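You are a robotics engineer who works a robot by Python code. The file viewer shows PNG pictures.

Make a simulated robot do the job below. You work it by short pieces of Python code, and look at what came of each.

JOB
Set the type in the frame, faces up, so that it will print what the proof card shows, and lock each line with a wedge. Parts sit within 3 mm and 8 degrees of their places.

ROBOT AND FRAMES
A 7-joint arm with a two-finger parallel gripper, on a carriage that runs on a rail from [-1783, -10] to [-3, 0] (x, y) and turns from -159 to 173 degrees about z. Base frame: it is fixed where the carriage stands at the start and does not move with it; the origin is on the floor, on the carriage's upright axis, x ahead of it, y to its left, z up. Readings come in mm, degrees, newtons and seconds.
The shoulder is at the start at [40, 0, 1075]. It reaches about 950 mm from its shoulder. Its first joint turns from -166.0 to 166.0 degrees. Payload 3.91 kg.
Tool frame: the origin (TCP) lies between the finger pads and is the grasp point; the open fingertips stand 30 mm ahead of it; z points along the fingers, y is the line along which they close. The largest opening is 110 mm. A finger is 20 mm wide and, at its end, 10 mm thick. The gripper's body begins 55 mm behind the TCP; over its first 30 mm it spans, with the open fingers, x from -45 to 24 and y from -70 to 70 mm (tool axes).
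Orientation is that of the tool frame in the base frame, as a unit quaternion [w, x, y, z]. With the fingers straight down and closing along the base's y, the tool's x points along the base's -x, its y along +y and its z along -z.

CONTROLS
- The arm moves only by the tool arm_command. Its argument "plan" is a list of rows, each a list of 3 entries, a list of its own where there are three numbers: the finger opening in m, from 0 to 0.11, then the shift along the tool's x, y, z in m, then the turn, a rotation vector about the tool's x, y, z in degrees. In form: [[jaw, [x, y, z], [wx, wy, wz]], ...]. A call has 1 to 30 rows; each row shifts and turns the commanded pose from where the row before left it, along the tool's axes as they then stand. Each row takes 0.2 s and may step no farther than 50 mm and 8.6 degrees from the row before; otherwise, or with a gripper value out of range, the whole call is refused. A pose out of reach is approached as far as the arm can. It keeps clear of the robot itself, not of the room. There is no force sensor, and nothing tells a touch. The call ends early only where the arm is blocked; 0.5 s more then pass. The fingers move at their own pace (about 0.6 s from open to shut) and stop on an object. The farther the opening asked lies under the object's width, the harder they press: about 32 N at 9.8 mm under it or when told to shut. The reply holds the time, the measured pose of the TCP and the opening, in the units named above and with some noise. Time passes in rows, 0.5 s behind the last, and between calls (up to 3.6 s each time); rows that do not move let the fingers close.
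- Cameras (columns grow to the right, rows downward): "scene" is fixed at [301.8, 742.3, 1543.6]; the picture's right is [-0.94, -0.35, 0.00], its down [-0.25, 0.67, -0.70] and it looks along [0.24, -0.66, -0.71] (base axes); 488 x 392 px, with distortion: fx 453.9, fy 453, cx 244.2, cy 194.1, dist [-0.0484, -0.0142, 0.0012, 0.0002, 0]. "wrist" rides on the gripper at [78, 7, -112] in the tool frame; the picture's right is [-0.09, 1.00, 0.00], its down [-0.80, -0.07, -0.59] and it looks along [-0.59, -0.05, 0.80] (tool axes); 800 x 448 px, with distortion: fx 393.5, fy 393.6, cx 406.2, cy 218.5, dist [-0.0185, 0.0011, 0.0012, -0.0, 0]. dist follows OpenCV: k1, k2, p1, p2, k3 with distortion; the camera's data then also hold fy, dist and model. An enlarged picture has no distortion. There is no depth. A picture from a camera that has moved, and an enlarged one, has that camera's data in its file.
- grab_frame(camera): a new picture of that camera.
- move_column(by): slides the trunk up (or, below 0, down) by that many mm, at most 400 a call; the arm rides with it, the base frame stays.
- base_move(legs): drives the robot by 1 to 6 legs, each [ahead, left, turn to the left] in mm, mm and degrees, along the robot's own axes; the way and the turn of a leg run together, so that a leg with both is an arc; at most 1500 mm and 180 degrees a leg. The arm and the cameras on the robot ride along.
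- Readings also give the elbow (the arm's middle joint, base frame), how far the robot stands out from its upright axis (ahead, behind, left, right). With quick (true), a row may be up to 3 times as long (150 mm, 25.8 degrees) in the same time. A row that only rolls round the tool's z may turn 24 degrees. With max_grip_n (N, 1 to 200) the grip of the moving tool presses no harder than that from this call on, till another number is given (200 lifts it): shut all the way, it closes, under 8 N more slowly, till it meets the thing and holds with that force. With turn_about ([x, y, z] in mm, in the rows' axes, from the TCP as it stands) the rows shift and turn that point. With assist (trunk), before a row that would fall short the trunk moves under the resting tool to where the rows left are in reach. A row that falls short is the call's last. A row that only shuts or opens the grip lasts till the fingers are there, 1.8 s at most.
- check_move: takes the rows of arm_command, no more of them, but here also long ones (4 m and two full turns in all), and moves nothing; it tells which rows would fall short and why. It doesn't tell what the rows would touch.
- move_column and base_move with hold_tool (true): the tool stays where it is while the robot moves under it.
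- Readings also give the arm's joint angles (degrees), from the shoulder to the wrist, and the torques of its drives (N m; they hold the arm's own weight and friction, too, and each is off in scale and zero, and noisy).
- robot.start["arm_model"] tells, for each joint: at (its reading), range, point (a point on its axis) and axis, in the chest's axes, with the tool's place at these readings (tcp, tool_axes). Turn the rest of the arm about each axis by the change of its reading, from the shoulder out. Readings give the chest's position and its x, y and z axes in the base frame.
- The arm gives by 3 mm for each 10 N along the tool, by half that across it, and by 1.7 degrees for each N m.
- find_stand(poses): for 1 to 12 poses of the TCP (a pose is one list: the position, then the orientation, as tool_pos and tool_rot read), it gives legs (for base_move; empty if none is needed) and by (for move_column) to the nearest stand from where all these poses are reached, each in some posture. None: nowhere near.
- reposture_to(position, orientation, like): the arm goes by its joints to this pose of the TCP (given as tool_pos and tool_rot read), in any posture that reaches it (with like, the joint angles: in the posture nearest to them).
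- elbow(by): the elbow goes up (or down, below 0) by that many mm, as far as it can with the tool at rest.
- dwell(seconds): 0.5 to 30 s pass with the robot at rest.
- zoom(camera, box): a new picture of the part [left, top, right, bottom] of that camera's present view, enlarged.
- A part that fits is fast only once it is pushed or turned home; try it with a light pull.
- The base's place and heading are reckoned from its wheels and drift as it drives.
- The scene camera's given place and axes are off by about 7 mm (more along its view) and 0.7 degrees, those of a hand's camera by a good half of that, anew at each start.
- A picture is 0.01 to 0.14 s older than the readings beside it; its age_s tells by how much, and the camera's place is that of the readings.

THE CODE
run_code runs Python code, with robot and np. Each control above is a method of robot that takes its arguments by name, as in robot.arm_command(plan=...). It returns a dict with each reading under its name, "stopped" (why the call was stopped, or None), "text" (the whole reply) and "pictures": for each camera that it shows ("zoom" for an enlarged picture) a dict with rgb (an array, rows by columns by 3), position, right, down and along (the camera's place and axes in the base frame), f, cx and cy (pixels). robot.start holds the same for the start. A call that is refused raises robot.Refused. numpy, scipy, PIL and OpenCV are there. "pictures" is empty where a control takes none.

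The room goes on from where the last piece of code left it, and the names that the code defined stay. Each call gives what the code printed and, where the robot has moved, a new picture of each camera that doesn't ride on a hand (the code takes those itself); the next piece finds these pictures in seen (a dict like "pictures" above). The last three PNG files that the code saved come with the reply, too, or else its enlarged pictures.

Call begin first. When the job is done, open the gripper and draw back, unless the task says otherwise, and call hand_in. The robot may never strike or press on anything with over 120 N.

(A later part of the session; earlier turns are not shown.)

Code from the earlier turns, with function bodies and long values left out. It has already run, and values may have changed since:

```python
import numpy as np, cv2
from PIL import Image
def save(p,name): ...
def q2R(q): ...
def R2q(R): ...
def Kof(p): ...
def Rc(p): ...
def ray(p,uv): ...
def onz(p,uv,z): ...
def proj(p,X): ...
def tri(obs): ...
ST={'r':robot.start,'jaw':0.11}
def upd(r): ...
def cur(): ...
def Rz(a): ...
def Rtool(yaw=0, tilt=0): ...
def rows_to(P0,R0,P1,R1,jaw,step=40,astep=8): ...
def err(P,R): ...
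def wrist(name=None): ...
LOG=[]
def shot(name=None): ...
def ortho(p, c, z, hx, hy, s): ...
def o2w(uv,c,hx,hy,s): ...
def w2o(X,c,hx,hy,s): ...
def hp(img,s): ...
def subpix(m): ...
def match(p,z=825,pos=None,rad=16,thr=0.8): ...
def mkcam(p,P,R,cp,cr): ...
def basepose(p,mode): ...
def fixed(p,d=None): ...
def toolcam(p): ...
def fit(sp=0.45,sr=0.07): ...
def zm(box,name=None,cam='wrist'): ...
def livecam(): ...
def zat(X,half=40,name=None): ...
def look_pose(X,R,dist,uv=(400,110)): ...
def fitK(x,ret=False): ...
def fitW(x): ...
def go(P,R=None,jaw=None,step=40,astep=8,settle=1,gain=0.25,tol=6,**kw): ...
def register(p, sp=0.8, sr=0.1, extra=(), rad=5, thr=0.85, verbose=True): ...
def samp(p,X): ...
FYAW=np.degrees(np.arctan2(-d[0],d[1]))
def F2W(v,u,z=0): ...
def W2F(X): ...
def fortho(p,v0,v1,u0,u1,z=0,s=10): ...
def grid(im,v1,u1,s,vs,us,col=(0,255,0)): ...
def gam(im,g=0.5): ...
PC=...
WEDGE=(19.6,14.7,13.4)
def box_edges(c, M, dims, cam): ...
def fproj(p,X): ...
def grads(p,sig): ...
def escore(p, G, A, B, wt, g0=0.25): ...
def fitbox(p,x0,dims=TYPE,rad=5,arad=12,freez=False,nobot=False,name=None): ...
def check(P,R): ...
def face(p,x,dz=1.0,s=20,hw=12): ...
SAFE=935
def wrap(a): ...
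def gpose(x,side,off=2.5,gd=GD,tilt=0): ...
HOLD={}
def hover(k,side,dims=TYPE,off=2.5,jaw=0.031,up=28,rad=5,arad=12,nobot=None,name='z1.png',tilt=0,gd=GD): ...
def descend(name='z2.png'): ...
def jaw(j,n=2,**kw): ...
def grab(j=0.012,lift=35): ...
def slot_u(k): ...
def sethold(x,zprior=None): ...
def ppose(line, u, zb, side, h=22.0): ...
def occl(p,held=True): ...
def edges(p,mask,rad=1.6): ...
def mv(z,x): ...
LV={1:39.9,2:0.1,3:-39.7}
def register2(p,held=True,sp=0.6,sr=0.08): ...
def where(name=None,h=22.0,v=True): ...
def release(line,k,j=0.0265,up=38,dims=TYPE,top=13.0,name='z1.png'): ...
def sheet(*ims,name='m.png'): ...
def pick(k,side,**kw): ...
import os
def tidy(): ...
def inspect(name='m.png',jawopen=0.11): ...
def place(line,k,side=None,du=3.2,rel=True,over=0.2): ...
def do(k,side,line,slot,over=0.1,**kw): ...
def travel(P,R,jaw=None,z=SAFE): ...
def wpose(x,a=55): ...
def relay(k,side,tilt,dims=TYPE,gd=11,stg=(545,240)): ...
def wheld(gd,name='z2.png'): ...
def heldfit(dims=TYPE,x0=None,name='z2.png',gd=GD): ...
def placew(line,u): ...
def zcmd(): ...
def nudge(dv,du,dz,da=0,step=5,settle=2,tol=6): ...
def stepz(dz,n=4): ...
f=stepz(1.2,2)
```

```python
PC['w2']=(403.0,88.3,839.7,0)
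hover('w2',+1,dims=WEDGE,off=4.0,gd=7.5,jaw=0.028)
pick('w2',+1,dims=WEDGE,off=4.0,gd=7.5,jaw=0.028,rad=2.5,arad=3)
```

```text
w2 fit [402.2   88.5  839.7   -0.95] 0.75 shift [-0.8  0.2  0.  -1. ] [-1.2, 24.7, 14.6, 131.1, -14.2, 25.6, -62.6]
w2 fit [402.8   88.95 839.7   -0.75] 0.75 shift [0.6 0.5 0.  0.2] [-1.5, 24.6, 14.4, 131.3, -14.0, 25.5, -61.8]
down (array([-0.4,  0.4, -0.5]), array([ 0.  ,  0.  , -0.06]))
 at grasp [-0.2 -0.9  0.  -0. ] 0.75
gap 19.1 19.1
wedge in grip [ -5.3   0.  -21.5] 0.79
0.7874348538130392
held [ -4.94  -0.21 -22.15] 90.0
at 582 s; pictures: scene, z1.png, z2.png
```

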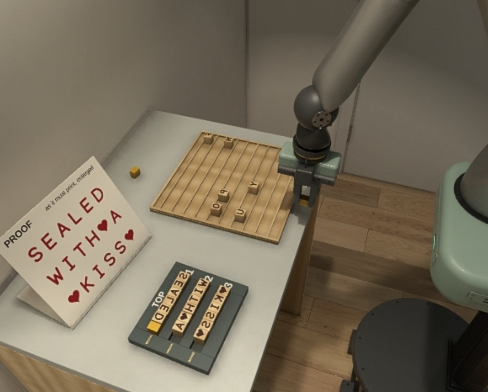

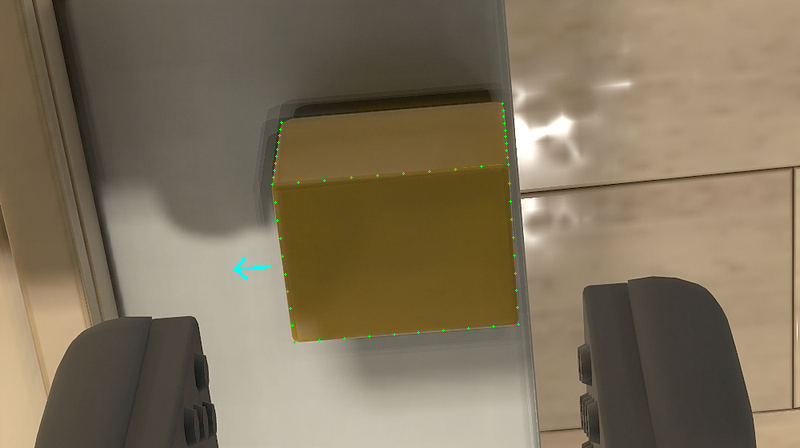

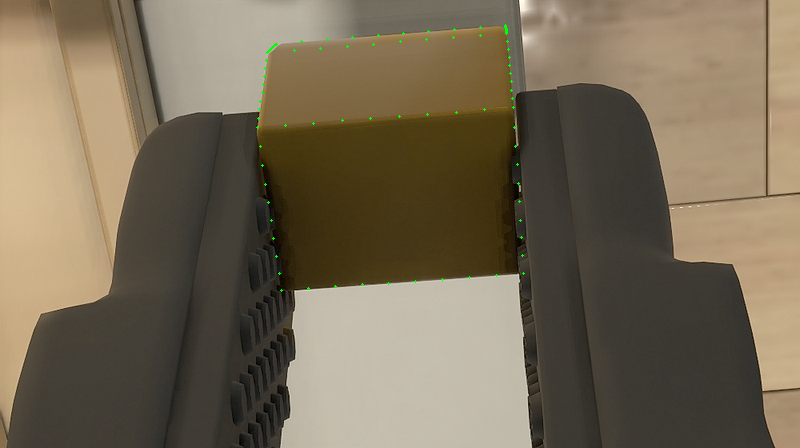

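```python
def placew(line,u_in,u):
    H=20.0; P,R=ppose(line,u_in,22,HOLD['side'],h=H); travel(P,R)
    f,a,q=where(h=H,v=False); assert abs(f[0]-LV[line])<3 and abs(f[1]-u_in)<3
    nudge(LV[line]-f[0],u_in-f[1],9-f[2],-a if abs(a)>0.5 else 0,step=8)
    f,a,q=where(h=H)
    nudge(LV[line]-f[0],u_in-f[1],2.4-f[2],step=4)
    for i in range(3):
        f,a,q=where(h=H)
        if abs(f[0]-LV[line])<0.38 and abs(f[1]-u_in)<0.8: break
        nudge(0.8*(LV[line]-f[0]),0.8*(u_in-f[1]),0)
    nudge(0,0,-2.8-f[2],step=3); f,a,q=where(h=H)
    if f[2]>-1.5:
        nudge(0,0,5); raise RuntimeError('did not enter')
    nudge(0,u-f[1],-2.0,step=2); f,a,q=where(h=H)
    nudge(0,0,-8.5-f[2],step=2); f,a,q=where(h=H)
    for dz in (-1.5,-2.5,2.5): f=stepz(dz,2)
    zat(F2W(LV[line],u,5),55,'z1.png'); return f
f=placew(2,117.0,115.8); assert f[2]<-8.2
release(2,6,dims=(19.6,14.7,2.0),top=11.0,name='z3.png')
```

```text
foot [ -0.4  117.56   9.3 ] yaw 0.05 reg [-0.52 -0.4   0.86 -0.02  0.04  0.08] (['w3', 'T'], 25, np.float64(0.69)) tq -37.24 -9.77
 foot [  0.2  116.07   1.98] yaw 0.0 reg [ 0.31 -1.27  0.28 -0.04 -0.    0.06] (['w3', 'T', 'O'], 25, np.float64(0.82)) tq -37.32 -9.89
 foot [ -0.24 117.13   1.87] yaw 0.03 reg [ 0.17 -0.62  0.57 -0.03  0.01  0.08] (['w3', 'T'], 25, np.float64(0.73)) tq -36.54 -10.15
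 foot [ -0.19 116.96  -2.27] yaw 0.03 reg [-0.18 -0.97  0.37 -0.04  0.02  0.06] (['w3', 'T', 'O'], 25, np.float64(0.85)) tq -36.85 -9.84
 foot [  0.24 116.03  -3.84] yaw 0.03 reg [ 0.21 -0.41  1.   -0.01  0.    0.07] (['w3', 'T', 'O'], 26, np.float64(0.79)) tq -37.14 -9.96
 foot [  0.22 116.07  -8.3 ] yaw 0.05 reg [ 0.3  -0.54  0.64 -0.02 -0.    0.05] (['w3', 'T', 'O'], 26, np.float64(0.77)) tq -37.13 -9.86
cmd -10.7  foot [  0.22 116.11  -9.43]  tq -35.7 -9.5
cmd -13.2  foot [  0.29 116.39  -9.28]  tq -31.4 -7.1
cmd -10.7  foot [  0.28 116.39  -9.27]  tq -34.0 -8.5
placed w2 (2, 6) dv -0.01 du 0.15 yaw 0.0 score 0.77
at 596 s; pictures: scene, z1.png, z3.png
```

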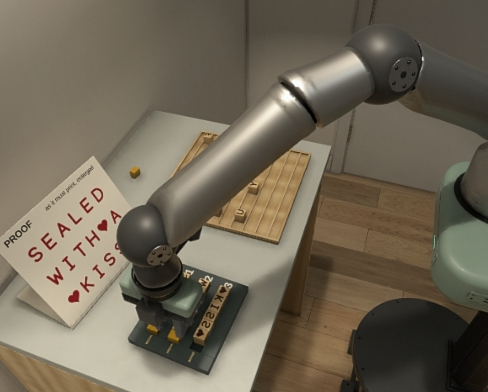

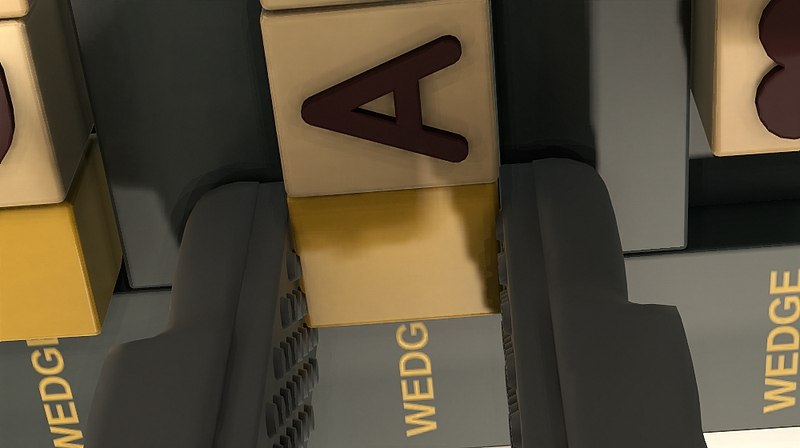

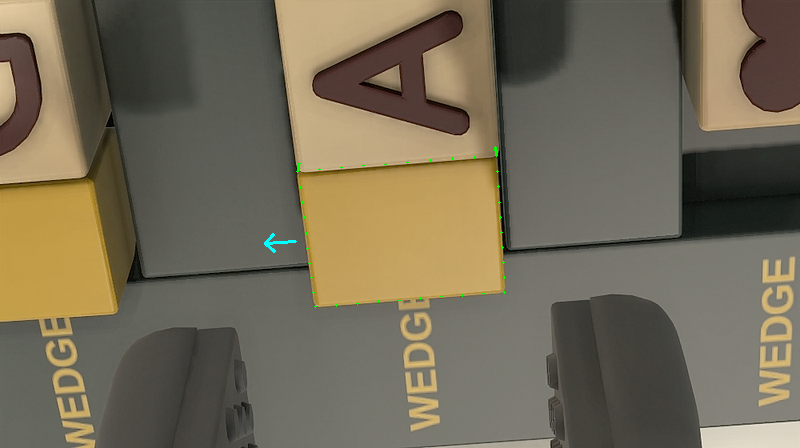

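```python
travel([600,110,SAFE],Rtool(0,-10),0.031)
PC['w3']=(805.5,92,839.7,-97)
hover('w3',+1,dims=WEDGE,tilt=-20,gd=10,off=0)
```

```text
w3 fit [ 806.25   92.6   839.7  -100.4 ] 0.75 shift [ 0.8  0.6  0.  -3.4] [-12.2, 63.8, -8.6, 53.6, 2.8, 43.7, 14.8]
at 602 s; pictures: scene, z1.png
```

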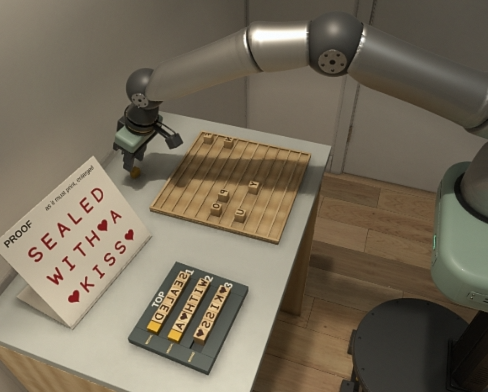

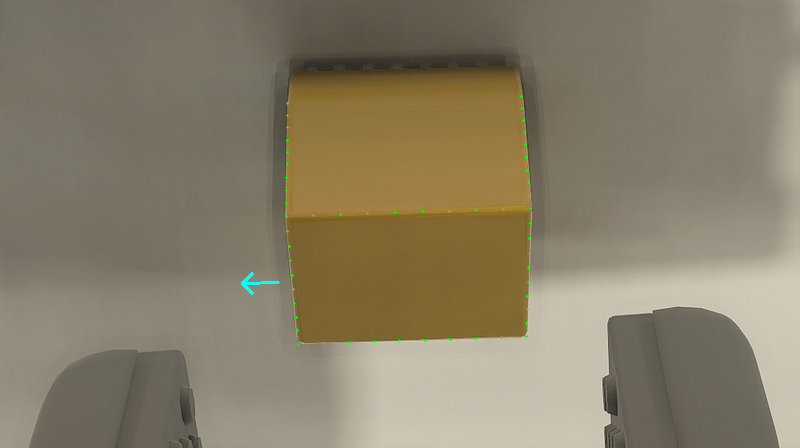

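```python
relay('w3',+1,-20,dims=WEDGE,gd=10)
hover('w3',+1,dims=WEDGE,off=4.0,gd=7.5,jaw=0.030)
pick('w3',+1,dims=WEDGE,off=4.0,gd=7.5,jaw=0.030,rad=2.5,arad=3)
```

```text
w3 fit [ 805.85   93.    839.7  -100.55] 0.74 shift [-0.4  0.4  0.  -0.2] [-13.3, 64.4, -10.2, 52.7, 3.0, 44.6, 18.8]
down (array([ 1.6, -0.6,  0.4]), array([-0.16,  0.24, -0.32]))
 at grasp [ 0.8 -0.2  0.   0.2] 0.76
gap 19.1 19.1
(array([ 0.7, -1.1,  0.7]), array([ 0.02, -0.37,  0.3 ])) [0.99, -28.06, -2.3, -7.79, -0.16, -0.26, -0.08]
(array([0.9, 0. , 0.6]), array([ 0.02, -0.37,  0.3 ])) [0.33, -28.97, -2.4, -6.85, -0.09, -0.32, -0.05]
w3 fit [ 545.35  240.25  839.7  -100.  ] 0.7 shift [0.4 0.2 0.  0.5] [-31.8, 43.1, -9.4, 93.4, 9.4, 44.4, 28.6]
w3 fit [ 544.9  240.1  839.7 -100. ] 0.71 shift [-0.5 -0.2  0.   0. ] [-31.7, 43.2, -9.3, 93.1, 9.3, 44.5, 28.2]
down (array([-0.7, -0. , -0.1]), array([0.12, 0.1 , 0.02]))
 at grasp [0.  0.3 0.  0.4] 0.7
gap 19.4 19.4
wedge in grip [ -3.85   0.   -23.  ] 0.8
0.7991256306575036
held [ -4.03  -0.15 -22.68] 90.0
at 625 s; pictures: scene, z1.png, z2.png
```

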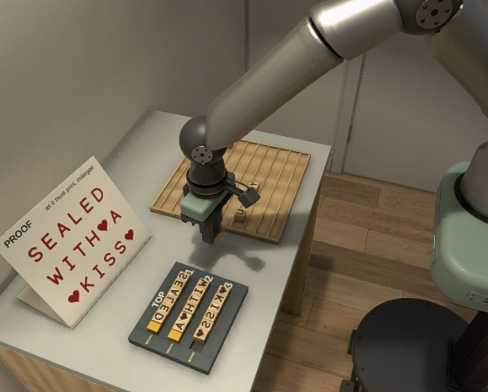

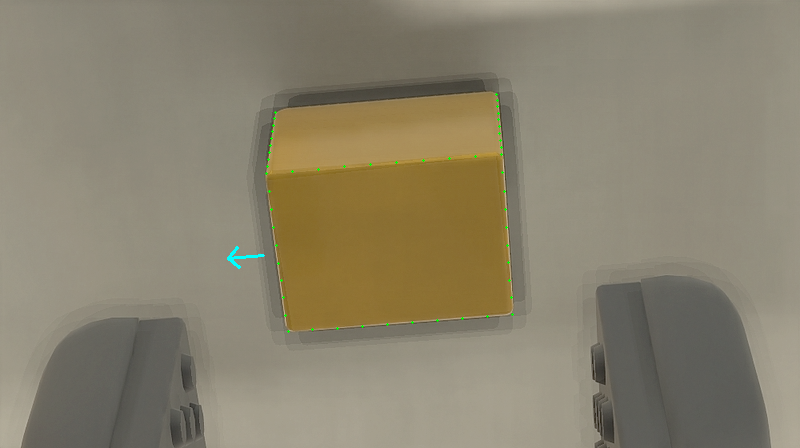

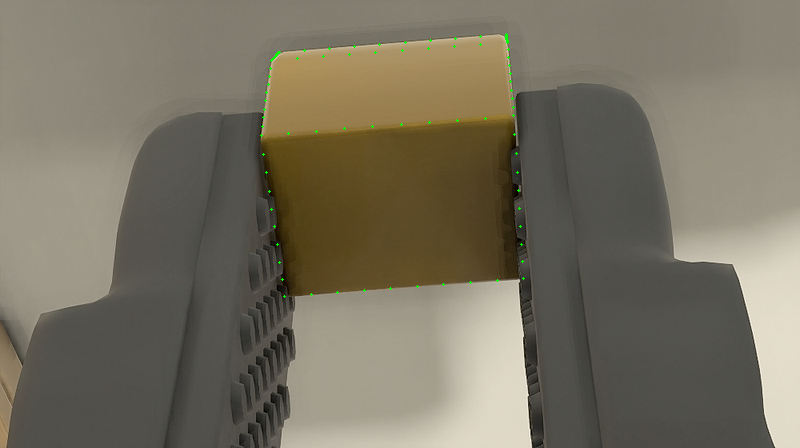

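```python
f=placew(3,116.5,115.9); assert f[2]<-8.2
release(3,6,dims=(19.6,14.7,2.0),top=11.0,name=None); os.remove('z1.png')
inspect()
Image.open('m.png').transpose(Image.FLIP_LEFT_RIGHT).resize((616,504)).save('mirror.png')
```

```text
foot [-39.57 116.46   9.88] yaw -0.26 reg [ 0.49 -1.31  0.28  0.02 -0.04 -0.03] (['T', 'O'], 26, np.float64(0.52)) tq -35.95 -9.24
 foot [-39.57 116.4    2.83] yaw -0.23 reg [ 0.36 -1.06  0.27  0.03 -0.03 -0.03] (['T', 'O'], 26, np.float64(0.48)) tq -35.99 -9.43
 foot [-39.45 116.51  -2.48] yaw -0.23 reg [ 0.26 -1.03  0.73  0.02 -0.03 -0.01] (['T', 'O'], 26, np.float64(0.51)) tq -35.6 -9.53
 foot [-40.02 116.29  -5.09] yaw 0.2 reg [ 0.18 -0.96  0.61 -0.02 -0.02  0.06] (['T', 'O'], 25, np.float64(0.54)) tq -34.85 -9.25
 foot [-40.02 116.19  -7.77] yaw 0.19 reg [-0.26 -0.77  1.19  0.01 -0.    0.05] (['T', 'O'], 25, np.float64(0.6)) tq -35.57 -9.49
cmd -10.8  foot [-39.6  116.07  -8.41]  tq -32.8 -7.7
cmd -13.3  foot [-39.59 116.07  -8.43]  tq -28.8 -6.4
cmd -10.8  foot [-39.59 116.07  -8.43]  tq -32.9 -8.3
placed w3 (3, 6) dv 0.03 du 0.35 yaw 0.8 score 0.74
[ 0.49  0.06  0.04 -0.12 -0.06 -0.01] (['1', '2', '3', 'w3', 'T', 'O', 'P'], 39, np.float64(0.72))
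(1, 0) S2 dv 0.36 du -0.18 yaw -1.7 score 0.69
(1, 1) E1 dv 0.15 du -0.09 yaw 0.0 score 0.71
(1, 2) A1 dv -0.63 du -0.33 yaw 2.8 score 0.56
(1, 3) L dv -0.38 du -0.32 yaw 1.1 score 0.60
(1, 4) E2 dv -0.44 du -1.27 yaw -0.6 score 0.66
(1, 5) D dv 0.12 du -1.45 yaw 0.2 score 0.75
(1, 6) w1 dv 0.38 du -0.68 yaw -0.2 score 0.71
(2, 0) W dv 0.10 du 0.00 yaw -1.5 score 0.71
(2, 1) I2 dv 0.16 du -0.19 yaw -1.5 score 0.70
(2, 2) T dv 0.31 du -0.23 yaw -0.6 score 0.71
(2, 3) H dv -0.02 du -0.55 yaw 0.2 score 0.75
(2, 4) H1 dv -0.40 du 0.03 yaw 0.8 score 0.74
(2, 5) A2 dv -0.14 du -0.16 yaw 0.9 score 0.74
(2, 6) w2 dv 0.20 du 0.01 yaw 0.8 score 0.70
(3, 0) H2 dv 0.16 du -0.24 yaw 0.8 score 0.77
(3, 1) K dv 0.58 du -0.67 yaw -0.2 score 0.76
(3, 2) I1 dv 0.44 du -0.88 yaw -0.8 score 0.72
(3, 3) S3 dv 0.73 du -0.51 yaw 0.0 score 0.79
(3, 4) S1 dv -0.07 du -0.60 yaw 0.2 score 0.75
(3, 5) H3 dv 0.73 du -0.56 yaw 0.2 score 0.82
(3, 6) w3 dv 0.64 du 0.28 yaw -1.5 score 0.69
at 643 s; pictures: scene, m.png, mirror.png
```

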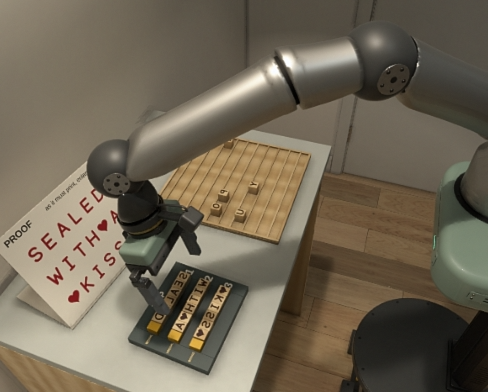

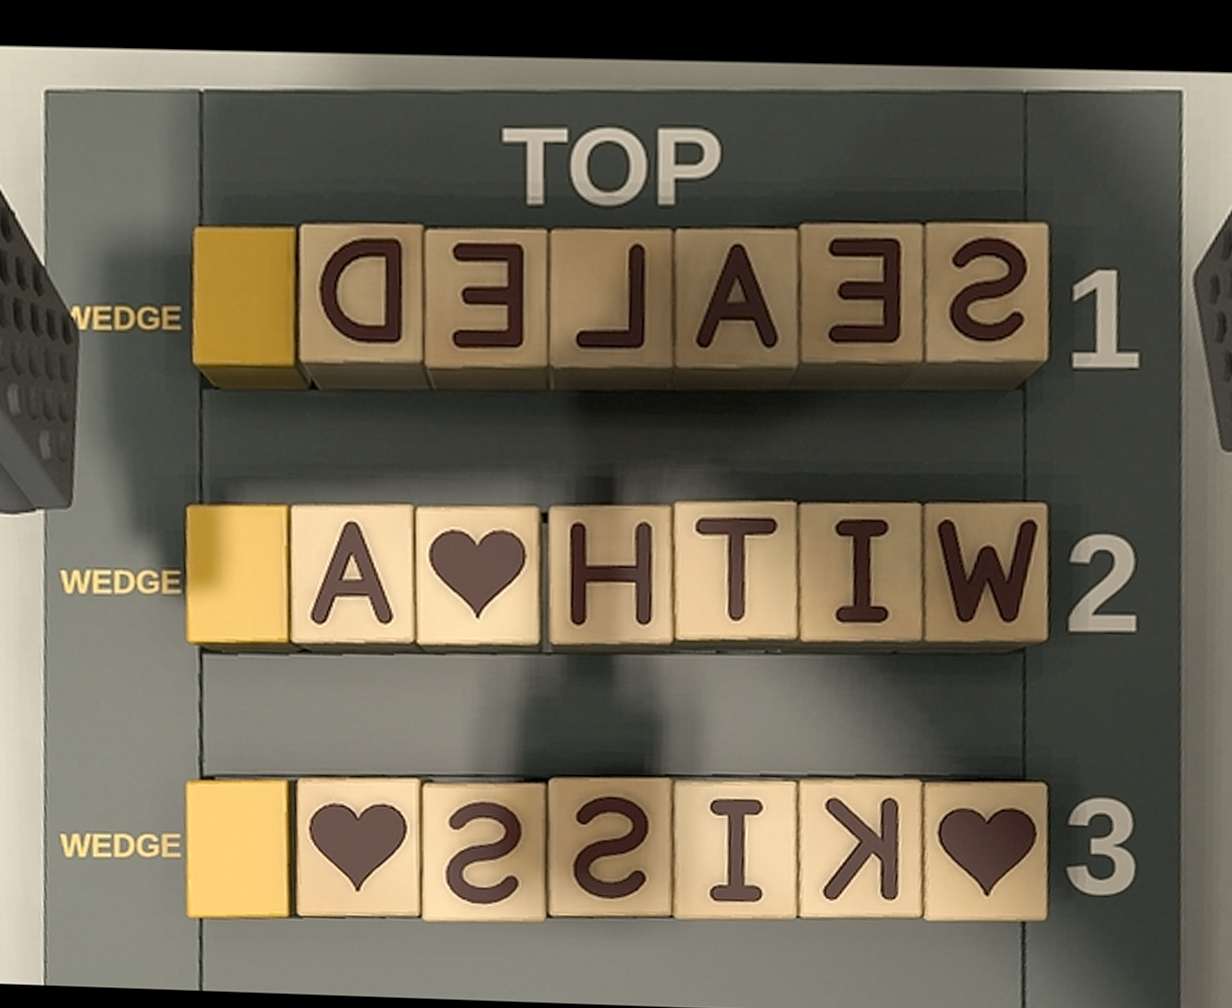

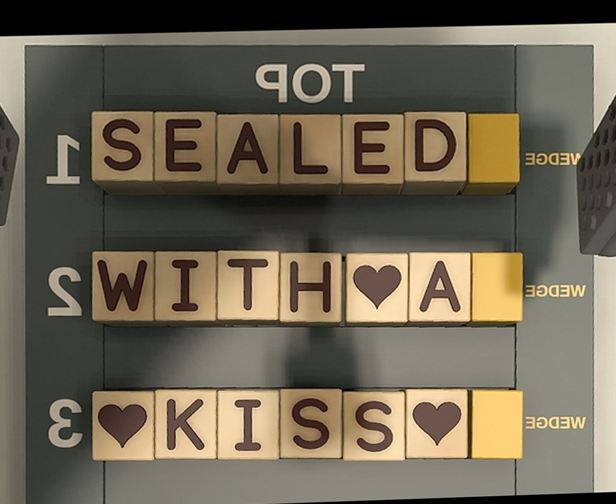

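```python
go([470,300,1030],Rtool(0,0),0.11); go([420,-100,1110],Rtool(0,0),0.11,settle=2)
upd(robot.dwell(seconds=2))
zm([125,268,245,364],'z1.png','scene'); zm([130,110,330,270],'z2.png','scene'); print(ST['r']['tool_pos'],ST['r']['finger_gap'])
```

```text
[419.9, -99.1, 1110.1] 109.7
at 649 s; pictures: scene, z1.png, z2.png
```

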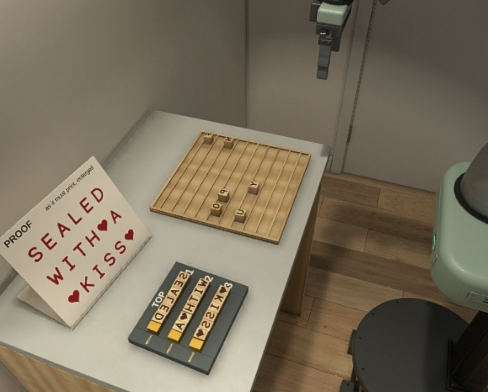

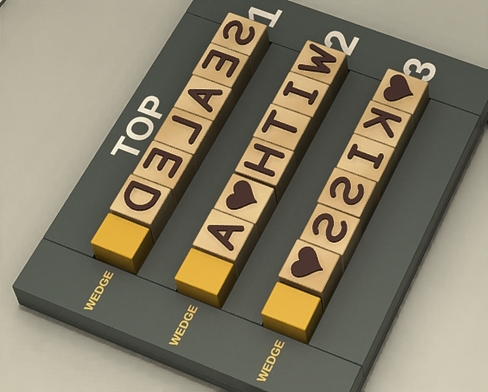

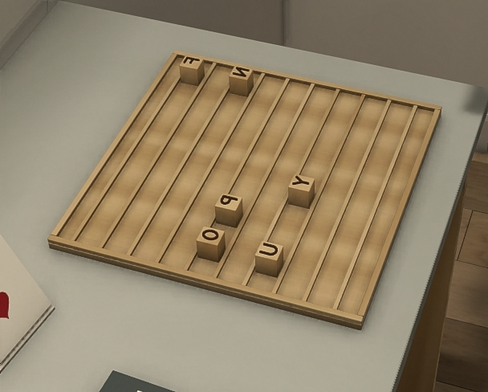

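Request:
hand_in()

```text
Handed in.
```

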